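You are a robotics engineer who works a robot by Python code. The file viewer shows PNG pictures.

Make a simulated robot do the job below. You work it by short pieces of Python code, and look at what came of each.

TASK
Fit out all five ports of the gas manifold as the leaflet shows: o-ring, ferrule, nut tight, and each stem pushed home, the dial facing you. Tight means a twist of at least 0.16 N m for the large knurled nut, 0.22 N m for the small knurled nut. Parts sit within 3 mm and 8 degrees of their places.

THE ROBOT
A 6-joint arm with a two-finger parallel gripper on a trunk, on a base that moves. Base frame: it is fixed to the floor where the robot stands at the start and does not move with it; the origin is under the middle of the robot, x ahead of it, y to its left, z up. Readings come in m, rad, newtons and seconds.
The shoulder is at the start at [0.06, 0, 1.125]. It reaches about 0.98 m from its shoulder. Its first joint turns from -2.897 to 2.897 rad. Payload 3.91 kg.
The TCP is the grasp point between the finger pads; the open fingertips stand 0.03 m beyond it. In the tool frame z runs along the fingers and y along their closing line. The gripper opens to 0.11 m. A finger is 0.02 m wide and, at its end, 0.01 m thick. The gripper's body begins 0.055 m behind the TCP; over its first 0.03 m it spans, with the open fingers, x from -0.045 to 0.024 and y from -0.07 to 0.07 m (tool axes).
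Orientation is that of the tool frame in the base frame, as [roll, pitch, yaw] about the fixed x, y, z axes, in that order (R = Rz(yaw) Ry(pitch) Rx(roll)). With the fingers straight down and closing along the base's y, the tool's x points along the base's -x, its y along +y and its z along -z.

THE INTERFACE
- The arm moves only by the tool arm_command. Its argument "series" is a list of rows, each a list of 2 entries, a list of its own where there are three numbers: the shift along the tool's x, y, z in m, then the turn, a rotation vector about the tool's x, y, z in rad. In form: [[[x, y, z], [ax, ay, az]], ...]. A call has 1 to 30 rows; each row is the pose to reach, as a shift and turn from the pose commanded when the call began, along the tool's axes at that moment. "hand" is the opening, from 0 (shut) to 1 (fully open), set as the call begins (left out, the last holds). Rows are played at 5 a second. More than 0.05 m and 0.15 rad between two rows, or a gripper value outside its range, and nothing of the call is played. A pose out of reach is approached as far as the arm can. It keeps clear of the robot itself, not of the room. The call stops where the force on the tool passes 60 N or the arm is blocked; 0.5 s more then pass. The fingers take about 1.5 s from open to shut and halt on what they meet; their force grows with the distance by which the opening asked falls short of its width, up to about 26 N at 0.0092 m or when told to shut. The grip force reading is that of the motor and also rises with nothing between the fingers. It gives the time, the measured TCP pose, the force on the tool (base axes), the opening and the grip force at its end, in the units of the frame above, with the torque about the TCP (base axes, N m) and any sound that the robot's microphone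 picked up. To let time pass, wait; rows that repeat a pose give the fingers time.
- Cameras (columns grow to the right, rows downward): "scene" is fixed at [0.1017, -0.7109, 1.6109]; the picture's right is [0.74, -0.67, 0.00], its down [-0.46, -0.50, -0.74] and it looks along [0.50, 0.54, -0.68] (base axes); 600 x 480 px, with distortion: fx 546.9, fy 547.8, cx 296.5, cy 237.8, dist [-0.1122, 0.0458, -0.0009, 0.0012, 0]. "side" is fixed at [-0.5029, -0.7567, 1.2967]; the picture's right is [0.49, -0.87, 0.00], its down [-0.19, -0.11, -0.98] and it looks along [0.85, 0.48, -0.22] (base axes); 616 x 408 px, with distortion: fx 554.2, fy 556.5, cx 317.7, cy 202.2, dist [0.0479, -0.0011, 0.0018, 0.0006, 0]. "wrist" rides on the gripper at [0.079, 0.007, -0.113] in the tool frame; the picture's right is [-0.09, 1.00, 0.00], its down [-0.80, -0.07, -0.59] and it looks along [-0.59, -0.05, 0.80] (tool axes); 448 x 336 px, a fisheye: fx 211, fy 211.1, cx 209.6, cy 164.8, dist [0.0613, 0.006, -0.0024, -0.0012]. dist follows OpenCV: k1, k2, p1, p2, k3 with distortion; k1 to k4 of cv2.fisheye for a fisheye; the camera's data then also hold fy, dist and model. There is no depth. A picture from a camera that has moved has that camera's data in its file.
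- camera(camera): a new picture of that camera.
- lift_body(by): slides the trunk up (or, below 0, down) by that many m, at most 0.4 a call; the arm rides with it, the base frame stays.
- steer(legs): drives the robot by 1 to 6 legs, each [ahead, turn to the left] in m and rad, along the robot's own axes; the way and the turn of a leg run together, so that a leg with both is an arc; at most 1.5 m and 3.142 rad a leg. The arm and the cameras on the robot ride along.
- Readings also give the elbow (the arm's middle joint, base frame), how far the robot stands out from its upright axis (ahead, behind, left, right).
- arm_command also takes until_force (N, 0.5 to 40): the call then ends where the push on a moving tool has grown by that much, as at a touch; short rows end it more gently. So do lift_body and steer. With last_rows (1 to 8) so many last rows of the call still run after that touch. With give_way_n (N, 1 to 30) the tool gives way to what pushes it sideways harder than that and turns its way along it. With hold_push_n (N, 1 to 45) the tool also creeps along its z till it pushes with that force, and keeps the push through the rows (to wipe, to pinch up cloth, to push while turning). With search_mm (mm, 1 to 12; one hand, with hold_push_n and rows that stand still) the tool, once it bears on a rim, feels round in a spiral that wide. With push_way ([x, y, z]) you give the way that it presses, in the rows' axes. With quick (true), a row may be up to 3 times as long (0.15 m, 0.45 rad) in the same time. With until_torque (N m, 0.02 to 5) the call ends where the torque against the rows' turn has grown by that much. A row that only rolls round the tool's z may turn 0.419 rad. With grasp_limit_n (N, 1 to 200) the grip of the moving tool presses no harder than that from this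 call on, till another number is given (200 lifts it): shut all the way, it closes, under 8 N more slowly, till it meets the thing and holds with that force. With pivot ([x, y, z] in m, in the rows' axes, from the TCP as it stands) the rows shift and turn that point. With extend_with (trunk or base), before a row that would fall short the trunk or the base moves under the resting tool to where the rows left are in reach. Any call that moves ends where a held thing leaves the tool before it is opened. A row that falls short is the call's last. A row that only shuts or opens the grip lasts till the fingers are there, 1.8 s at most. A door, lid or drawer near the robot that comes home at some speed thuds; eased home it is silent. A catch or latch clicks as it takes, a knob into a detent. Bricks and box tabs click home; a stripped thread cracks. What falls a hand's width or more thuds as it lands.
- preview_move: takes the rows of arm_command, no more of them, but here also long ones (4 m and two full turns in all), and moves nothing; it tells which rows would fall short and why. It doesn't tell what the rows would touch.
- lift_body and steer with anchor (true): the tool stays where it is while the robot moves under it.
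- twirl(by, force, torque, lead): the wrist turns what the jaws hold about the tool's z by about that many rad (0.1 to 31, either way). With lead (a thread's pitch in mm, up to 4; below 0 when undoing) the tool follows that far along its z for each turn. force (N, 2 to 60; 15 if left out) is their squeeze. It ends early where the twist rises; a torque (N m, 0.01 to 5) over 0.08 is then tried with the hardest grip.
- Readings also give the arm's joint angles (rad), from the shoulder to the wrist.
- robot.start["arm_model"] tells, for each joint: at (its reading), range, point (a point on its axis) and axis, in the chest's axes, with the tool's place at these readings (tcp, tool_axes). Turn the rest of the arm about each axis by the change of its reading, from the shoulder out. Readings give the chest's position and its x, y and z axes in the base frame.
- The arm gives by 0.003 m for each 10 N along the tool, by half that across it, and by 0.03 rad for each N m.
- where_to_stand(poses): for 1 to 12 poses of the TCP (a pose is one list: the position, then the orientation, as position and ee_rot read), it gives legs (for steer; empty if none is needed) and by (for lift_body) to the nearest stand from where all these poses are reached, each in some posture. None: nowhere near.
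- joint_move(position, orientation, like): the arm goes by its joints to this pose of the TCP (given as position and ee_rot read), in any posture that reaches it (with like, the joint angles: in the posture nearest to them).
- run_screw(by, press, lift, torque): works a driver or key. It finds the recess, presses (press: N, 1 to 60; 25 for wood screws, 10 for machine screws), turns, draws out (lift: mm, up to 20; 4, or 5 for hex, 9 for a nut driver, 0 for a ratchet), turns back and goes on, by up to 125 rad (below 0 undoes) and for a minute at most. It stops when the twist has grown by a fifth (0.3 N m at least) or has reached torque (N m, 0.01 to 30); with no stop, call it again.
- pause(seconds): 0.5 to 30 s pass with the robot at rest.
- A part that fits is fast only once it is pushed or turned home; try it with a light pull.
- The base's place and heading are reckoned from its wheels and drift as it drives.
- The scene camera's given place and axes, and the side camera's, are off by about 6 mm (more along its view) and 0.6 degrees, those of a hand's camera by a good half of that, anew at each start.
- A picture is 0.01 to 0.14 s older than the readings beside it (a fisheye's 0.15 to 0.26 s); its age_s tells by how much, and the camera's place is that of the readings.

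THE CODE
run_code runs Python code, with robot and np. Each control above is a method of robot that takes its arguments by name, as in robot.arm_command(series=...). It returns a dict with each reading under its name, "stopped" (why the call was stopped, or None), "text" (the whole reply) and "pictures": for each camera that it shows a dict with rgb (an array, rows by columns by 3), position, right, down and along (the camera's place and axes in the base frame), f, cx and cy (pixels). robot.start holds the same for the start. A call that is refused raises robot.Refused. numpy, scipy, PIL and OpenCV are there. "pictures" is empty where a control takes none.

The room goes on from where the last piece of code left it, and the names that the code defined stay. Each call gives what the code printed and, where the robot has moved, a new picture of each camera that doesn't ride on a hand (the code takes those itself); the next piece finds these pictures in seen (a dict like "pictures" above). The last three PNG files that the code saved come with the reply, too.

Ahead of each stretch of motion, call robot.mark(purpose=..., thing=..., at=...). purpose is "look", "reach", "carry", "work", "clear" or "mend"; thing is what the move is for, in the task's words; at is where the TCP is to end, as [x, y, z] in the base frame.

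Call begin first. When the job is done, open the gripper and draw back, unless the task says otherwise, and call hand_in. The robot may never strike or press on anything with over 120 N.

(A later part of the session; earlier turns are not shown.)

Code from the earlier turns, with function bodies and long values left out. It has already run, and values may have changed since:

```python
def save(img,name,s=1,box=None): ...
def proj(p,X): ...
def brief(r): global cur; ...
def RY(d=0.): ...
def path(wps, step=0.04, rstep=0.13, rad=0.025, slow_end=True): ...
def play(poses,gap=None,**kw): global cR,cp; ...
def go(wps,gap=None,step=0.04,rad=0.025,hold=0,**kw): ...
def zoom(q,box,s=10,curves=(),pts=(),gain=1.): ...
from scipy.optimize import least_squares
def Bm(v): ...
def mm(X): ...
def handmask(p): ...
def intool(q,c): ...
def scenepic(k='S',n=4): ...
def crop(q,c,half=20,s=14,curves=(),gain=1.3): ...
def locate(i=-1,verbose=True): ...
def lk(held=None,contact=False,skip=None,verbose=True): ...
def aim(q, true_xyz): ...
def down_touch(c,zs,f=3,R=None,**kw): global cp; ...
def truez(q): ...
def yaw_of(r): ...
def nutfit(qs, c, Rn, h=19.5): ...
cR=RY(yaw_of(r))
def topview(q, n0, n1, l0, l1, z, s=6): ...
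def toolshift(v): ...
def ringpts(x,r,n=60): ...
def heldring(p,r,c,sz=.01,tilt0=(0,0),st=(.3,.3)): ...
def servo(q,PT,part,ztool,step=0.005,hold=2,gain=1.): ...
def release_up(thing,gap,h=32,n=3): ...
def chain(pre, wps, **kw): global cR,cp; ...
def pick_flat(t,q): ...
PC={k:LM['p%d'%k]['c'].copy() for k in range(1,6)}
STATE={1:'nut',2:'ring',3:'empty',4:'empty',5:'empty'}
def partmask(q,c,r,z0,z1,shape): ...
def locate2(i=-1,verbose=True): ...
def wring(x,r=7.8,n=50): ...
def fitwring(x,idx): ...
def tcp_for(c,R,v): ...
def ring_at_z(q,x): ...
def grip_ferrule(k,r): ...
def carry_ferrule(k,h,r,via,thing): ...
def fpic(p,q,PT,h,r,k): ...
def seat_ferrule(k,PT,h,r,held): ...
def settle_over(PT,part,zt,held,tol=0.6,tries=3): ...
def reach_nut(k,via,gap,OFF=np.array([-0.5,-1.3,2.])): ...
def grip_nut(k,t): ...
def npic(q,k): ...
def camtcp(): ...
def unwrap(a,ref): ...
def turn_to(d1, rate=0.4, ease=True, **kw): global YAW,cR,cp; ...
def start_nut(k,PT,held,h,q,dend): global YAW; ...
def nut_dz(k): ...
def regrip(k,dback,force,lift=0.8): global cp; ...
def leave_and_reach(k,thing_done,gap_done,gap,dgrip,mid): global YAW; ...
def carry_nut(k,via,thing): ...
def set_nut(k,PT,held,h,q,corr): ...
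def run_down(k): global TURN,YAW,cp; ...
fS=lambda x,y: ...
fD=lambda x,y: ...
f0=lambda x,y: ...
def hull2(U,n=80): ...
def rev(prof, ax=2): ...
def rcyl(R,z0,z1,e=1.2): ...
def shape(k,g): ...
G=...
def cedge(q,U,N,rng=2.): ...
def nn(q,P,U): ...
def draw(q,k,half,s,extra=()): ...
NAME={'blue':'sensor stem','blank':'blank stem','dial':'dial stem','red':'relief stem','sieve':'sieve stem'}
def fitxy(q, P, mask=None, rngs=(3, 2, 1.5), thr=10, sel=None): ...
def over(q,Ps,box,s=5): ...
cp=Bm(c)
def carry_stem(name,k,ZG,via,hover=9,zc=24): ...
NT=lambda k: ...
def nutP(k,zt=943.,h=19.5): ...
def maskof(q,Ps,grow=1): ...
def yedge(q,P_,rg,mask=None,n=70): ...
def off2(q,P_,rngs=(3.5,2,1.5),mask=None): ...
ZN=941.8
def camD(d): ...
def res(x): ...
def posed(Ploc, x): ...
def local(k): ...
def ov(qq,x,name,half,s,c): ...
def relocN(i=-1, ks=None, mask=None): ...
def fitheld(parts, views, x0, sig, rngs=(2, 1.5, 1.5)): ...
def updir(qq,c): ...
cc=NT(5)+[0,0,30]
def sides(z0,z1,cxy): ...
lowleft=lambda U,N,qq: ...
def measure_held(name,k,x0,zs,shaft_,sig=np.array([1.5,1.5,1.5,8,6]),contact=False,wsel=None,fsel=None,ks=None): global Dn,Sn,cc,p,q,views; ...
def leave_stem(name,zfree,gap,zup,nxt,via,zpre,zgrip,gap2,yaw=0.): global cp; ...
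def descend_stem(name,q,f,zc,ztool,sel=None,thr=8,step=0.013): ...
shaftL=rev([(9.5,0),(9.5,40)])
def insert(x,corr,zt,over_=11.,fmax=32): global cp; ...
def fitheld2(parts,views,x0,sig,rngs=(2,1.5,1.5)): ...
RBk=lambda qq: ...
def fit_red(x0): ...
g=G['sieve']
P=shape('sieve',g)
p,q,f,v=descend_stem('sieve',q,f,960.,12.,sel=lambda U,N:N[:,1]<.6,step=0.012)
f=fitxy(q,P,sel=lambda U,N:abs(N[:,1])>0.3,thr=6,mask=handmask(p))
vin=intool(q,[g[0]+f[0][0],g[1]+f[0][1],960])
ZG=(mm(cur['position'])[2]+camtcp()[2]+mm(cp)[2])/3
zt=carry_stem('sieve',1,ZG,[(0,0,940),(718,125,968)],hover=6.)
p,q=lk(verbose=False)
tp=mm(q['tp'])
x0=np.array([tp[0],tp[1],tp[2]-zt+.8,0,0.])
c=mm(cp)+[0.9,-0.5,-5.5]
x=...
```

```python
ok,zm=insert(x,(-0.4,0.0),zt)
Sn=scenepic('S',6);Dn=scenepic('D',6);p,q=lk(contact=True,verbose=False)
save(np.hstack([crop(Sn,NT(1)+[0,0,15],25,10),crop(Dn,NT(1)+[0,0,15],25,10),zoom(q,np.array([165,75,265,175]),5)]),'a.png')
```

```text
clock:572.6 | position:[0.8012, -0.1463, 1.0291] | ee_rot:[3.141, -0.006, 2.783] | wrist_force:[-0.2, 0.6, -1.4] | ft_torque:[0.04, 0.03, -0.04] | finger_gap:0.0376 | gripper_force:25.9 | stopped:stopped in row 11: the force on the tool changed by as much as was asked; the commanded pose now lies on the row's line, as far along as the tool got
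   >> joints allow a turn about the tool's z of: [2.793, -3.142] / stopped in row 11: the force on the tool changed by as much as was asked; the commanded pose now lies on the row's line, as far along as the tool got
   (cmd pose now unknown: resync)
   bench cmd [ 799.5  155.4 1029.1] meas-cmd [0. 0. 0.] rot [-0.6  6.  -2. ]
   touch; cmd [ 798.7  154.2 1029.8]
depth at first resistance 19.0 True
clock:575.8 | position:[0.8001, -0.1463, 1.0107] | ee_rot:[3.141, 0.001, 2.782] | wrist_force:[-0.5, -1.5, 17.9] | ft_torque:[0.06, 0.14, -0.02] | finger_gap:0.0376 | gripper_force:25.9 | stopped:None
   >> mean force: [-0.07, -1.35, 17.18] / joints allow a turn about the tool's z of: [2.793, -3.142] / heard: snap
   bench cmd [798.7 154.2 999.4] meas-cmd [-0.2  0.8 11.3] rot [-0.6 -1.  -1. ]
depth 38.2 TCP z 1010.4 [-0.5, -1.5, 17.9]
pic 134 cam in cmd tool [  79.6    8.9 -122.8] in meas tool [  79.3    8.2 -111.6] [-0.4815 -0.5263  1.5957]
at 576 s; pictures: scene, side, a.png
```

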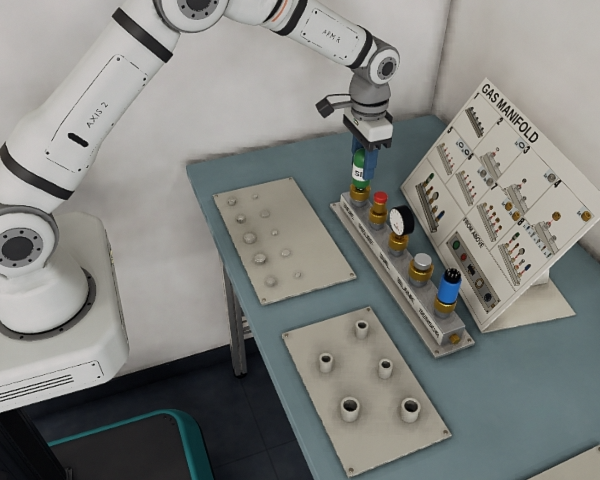

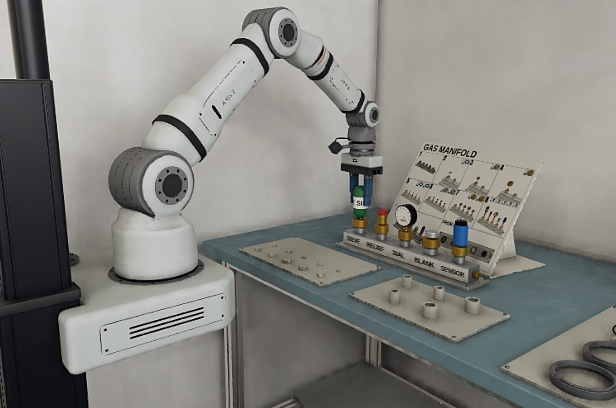

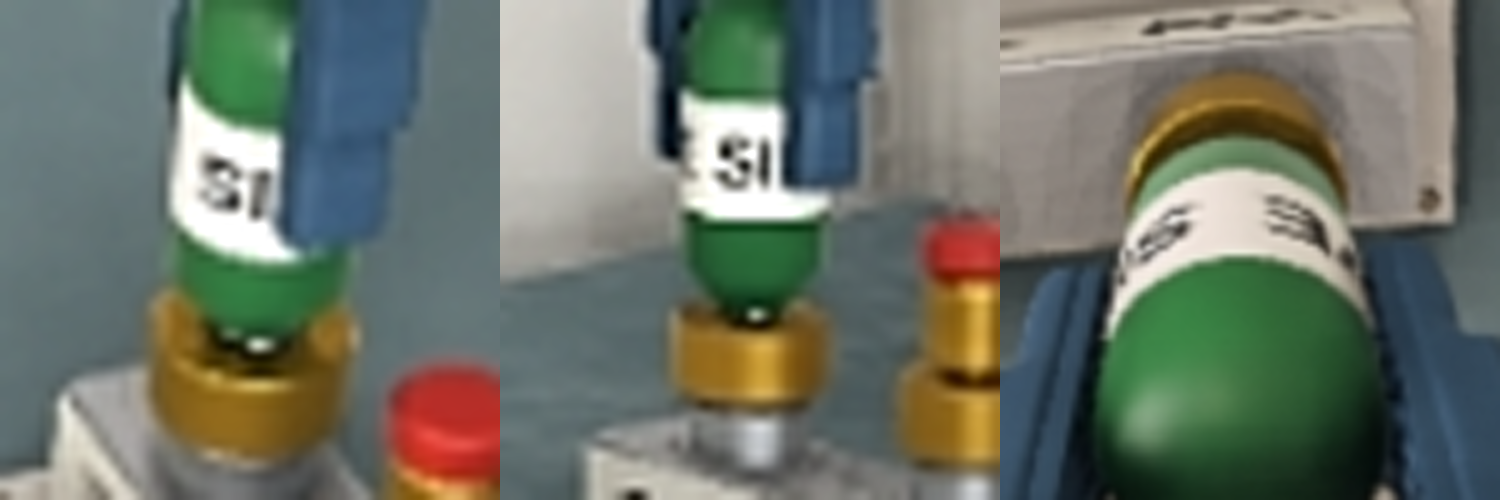

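```python
STATE[1]='stem'
c=mm(cp);end=[680,120,1130]
robot.mark(purpose='clear',thing=NAME['sieve'],at=Bm(end).tolist())
play([(Bm([c[0],c[1],c[2]+(1010-c[2])*a]),cR.copy()) for a in(.6,1.)])
c=mm(cp)
ps=[(cp.copy(),cR.copy())]*3+[(Bm(c+[0,0,4]),cR.copy())]+path([(Bm([c[0],c[1],1085]),cR.copy()),(Bm(end),RY(0))],rad=0.03,step=0.035)
play(ps+[ps[-1]],gap=0.07)
p,q=lk(verbose=False);Sn=scenepic('S',8);Dn=scenepic('D',8)
PORT={'sieve':1,'red':2,'dial':3,'blank':4,'blue':5}
def home(k): return shape(k,G[k])-[G[k][0],G[k][1],0]+[*PC[PORT[k]][:2],38.3]
Ps=[(home(k),(0,255,0)) for k in PORT]
save(over(Sn,Ps,(325,140,495,365),5),'a.png');save(over(Dn,Ps,(335,175,505,295),7),'b.png');save(over(q,Ps,(0,60,330,230),4),'c.png')
# dial: place, height and turn
g=G['dial'].copy();g[:2]=PC[3][:2];g[3]+=38.3;VV=[Sn,Dn]
for rg in(2,1.5,1.5):
    E=[]
    for qq in VV:
        U,N=hull2(proj(qq,Bm(shape('dial',g))),90);o,w=cedge(qq,U,N,rg);ok=w>10;E.append((qq,(U+o[:,None]*N)[ok]))
    def res(y):
        y=y-1000;gg=g.copy();gg[[0,1,3,5]]=y;return np.concatenate([nn(qq,shape('dial',gg),V) for qq,V in E])
    f=least_squares(res,g[[0,1,3,5]]+1000,loss='cauchy',f_scale=.4,diff_step=5e-5);g[[0,1,3,5]]=f.x-1000
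print('dial off axis',(g[:2]-PC[3][:2]).round(1),'rise',round(g[3]-G['dial'][3],1),'turn deg',round(np.degrees(g[5]/100-0.012),1))
print([nut_dz(k)[0][0] for k in range(1,6)])
```

```text
clock:576.4 | position:[0.8003, -0.1462, 1.0107] | ee_rot:[-3.141, -0.001, 2.782] | wrist_force:[1.1, -0.9, -1.9] | ft_torque:[-0.04, -0.09, -0.03] | finger_gap:0.0376 | gripper_force:26.2 | stopped:None
   >> joints allow a turn about the tool's z of: [2.793, -3.142]
   bench cmd [ 798.7  154.2 1010. ] meas-cmd [-0.   0.9  0.7] rot [ 0.6  1.  -1. ]
clock:579.8 | position:[0.6766, -0.1367, 1.1332] | ee_rot:[3.138, -0.004, 2.772] | wrist_force:[0.1, -0.1, 0.2] | ft_torque:[-0.01, 0.02, 0.03] | finger_gap:0.0693 | gripper_force:0.1 | stopped:None
   >> joints allow a turn about the tool's z of: [2.793, -3.142]
   bench cmd [ 680.  120. 1130.] meas-cmd [-0.1 -1.   3.2] rot [-3.6  4.  -3. ]
pic 135 cam in cmd tool [  78.     6.3 -115.7] in meas tool [  78.3    8.  -112.2] [-0.4812 -0.5207  1.5952]
dial off axis [-1.1 -1.3] rise 38.8 turn deg -2.0
[np.float64(-0.02), np.float64(0.08), np.float64(-0.56), np.float64(0.44), np.float64(0.12)]
at 580 s; pictures: scene, side, a.png, b.png, c.png
```

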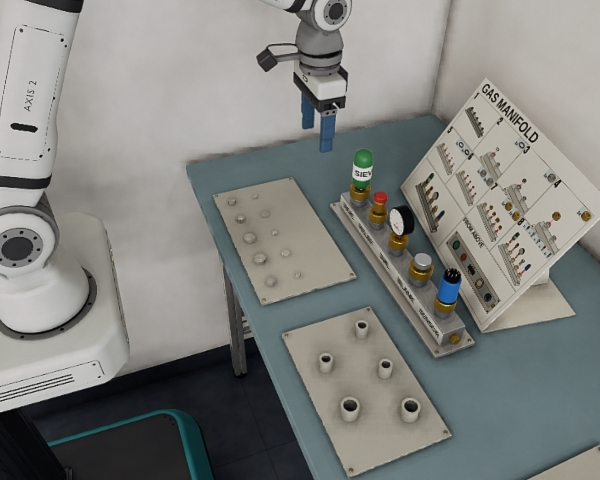

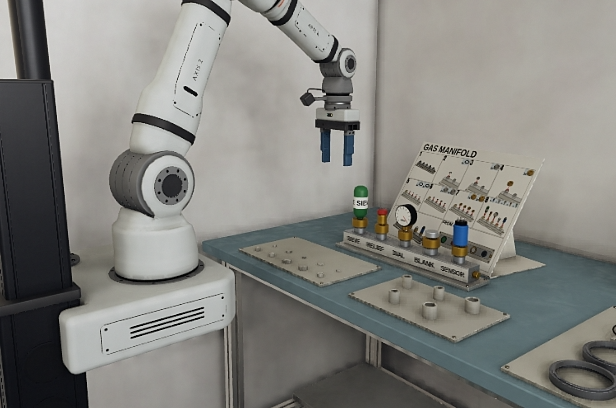

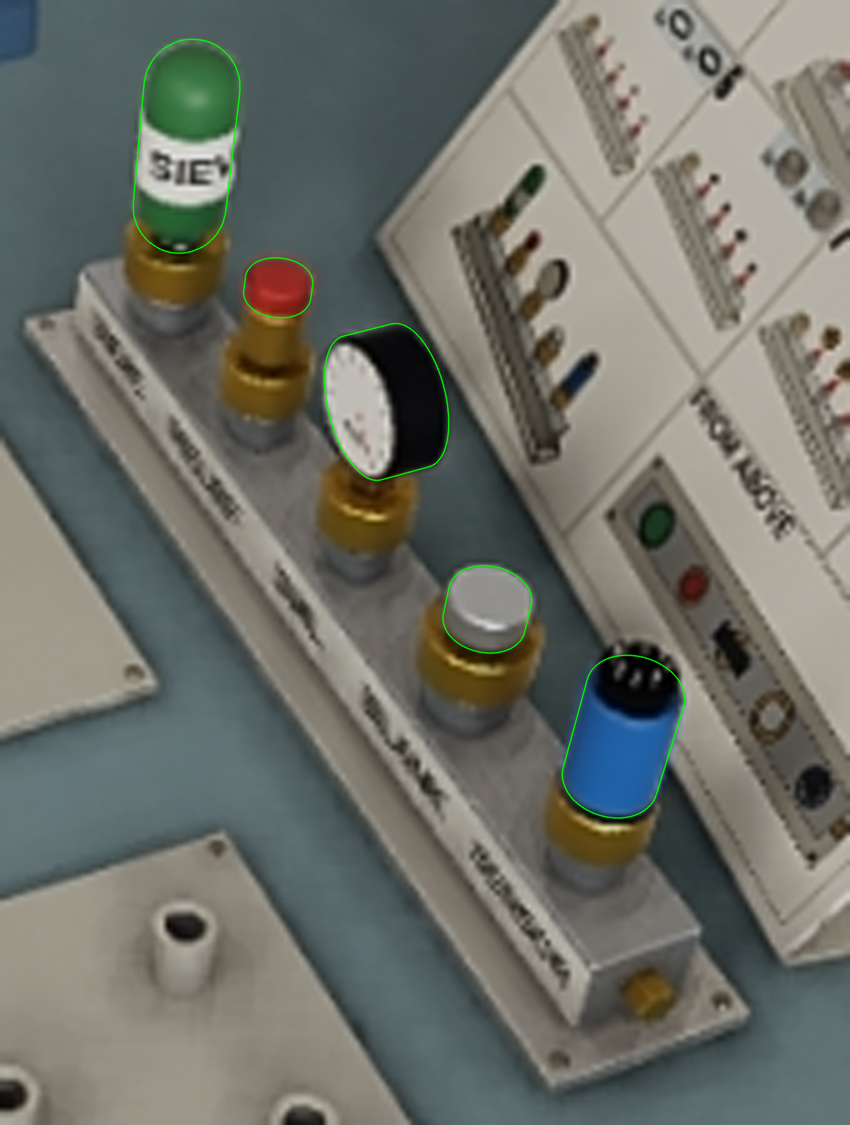

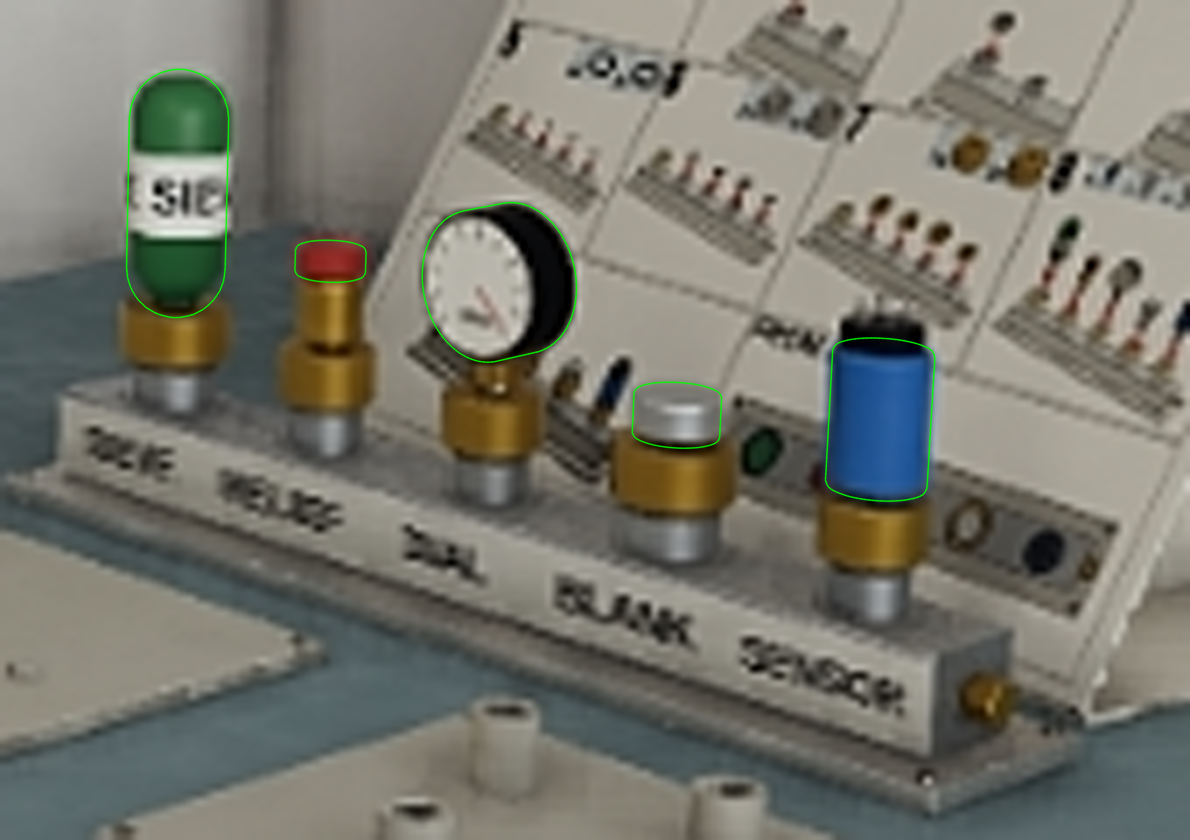

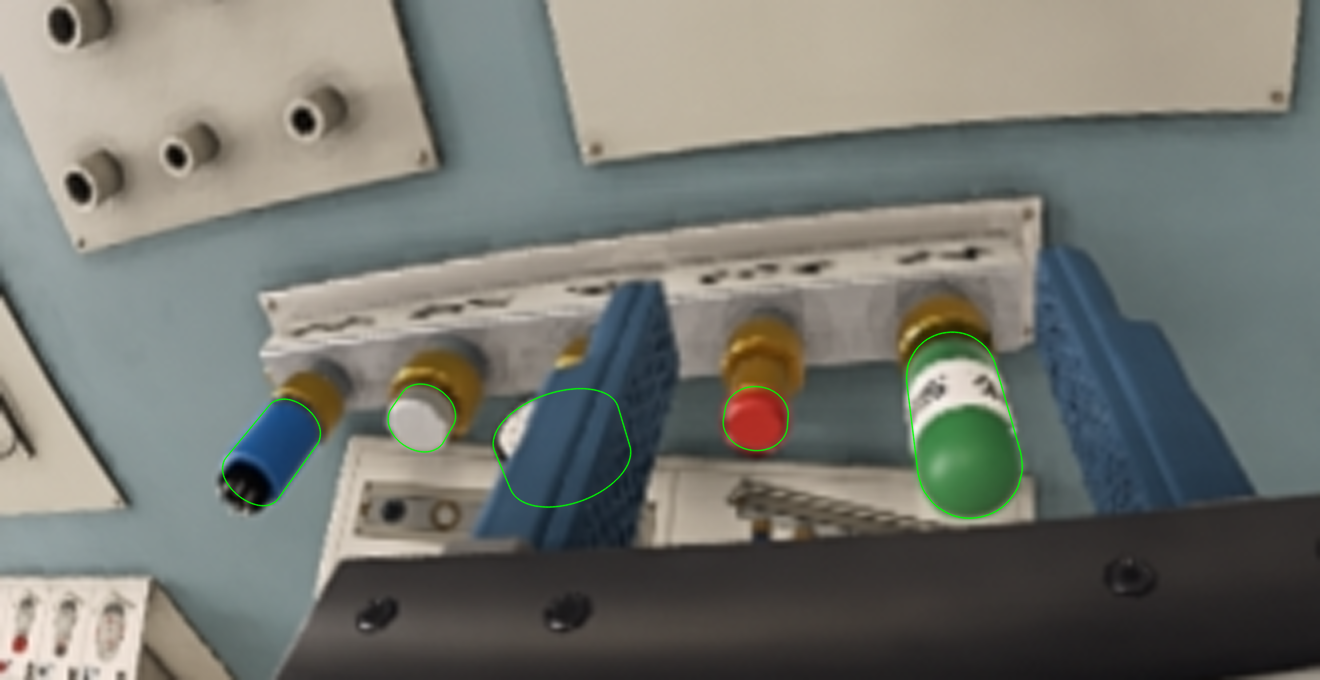

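Request:
hand_in()

```text
Handed in.
```

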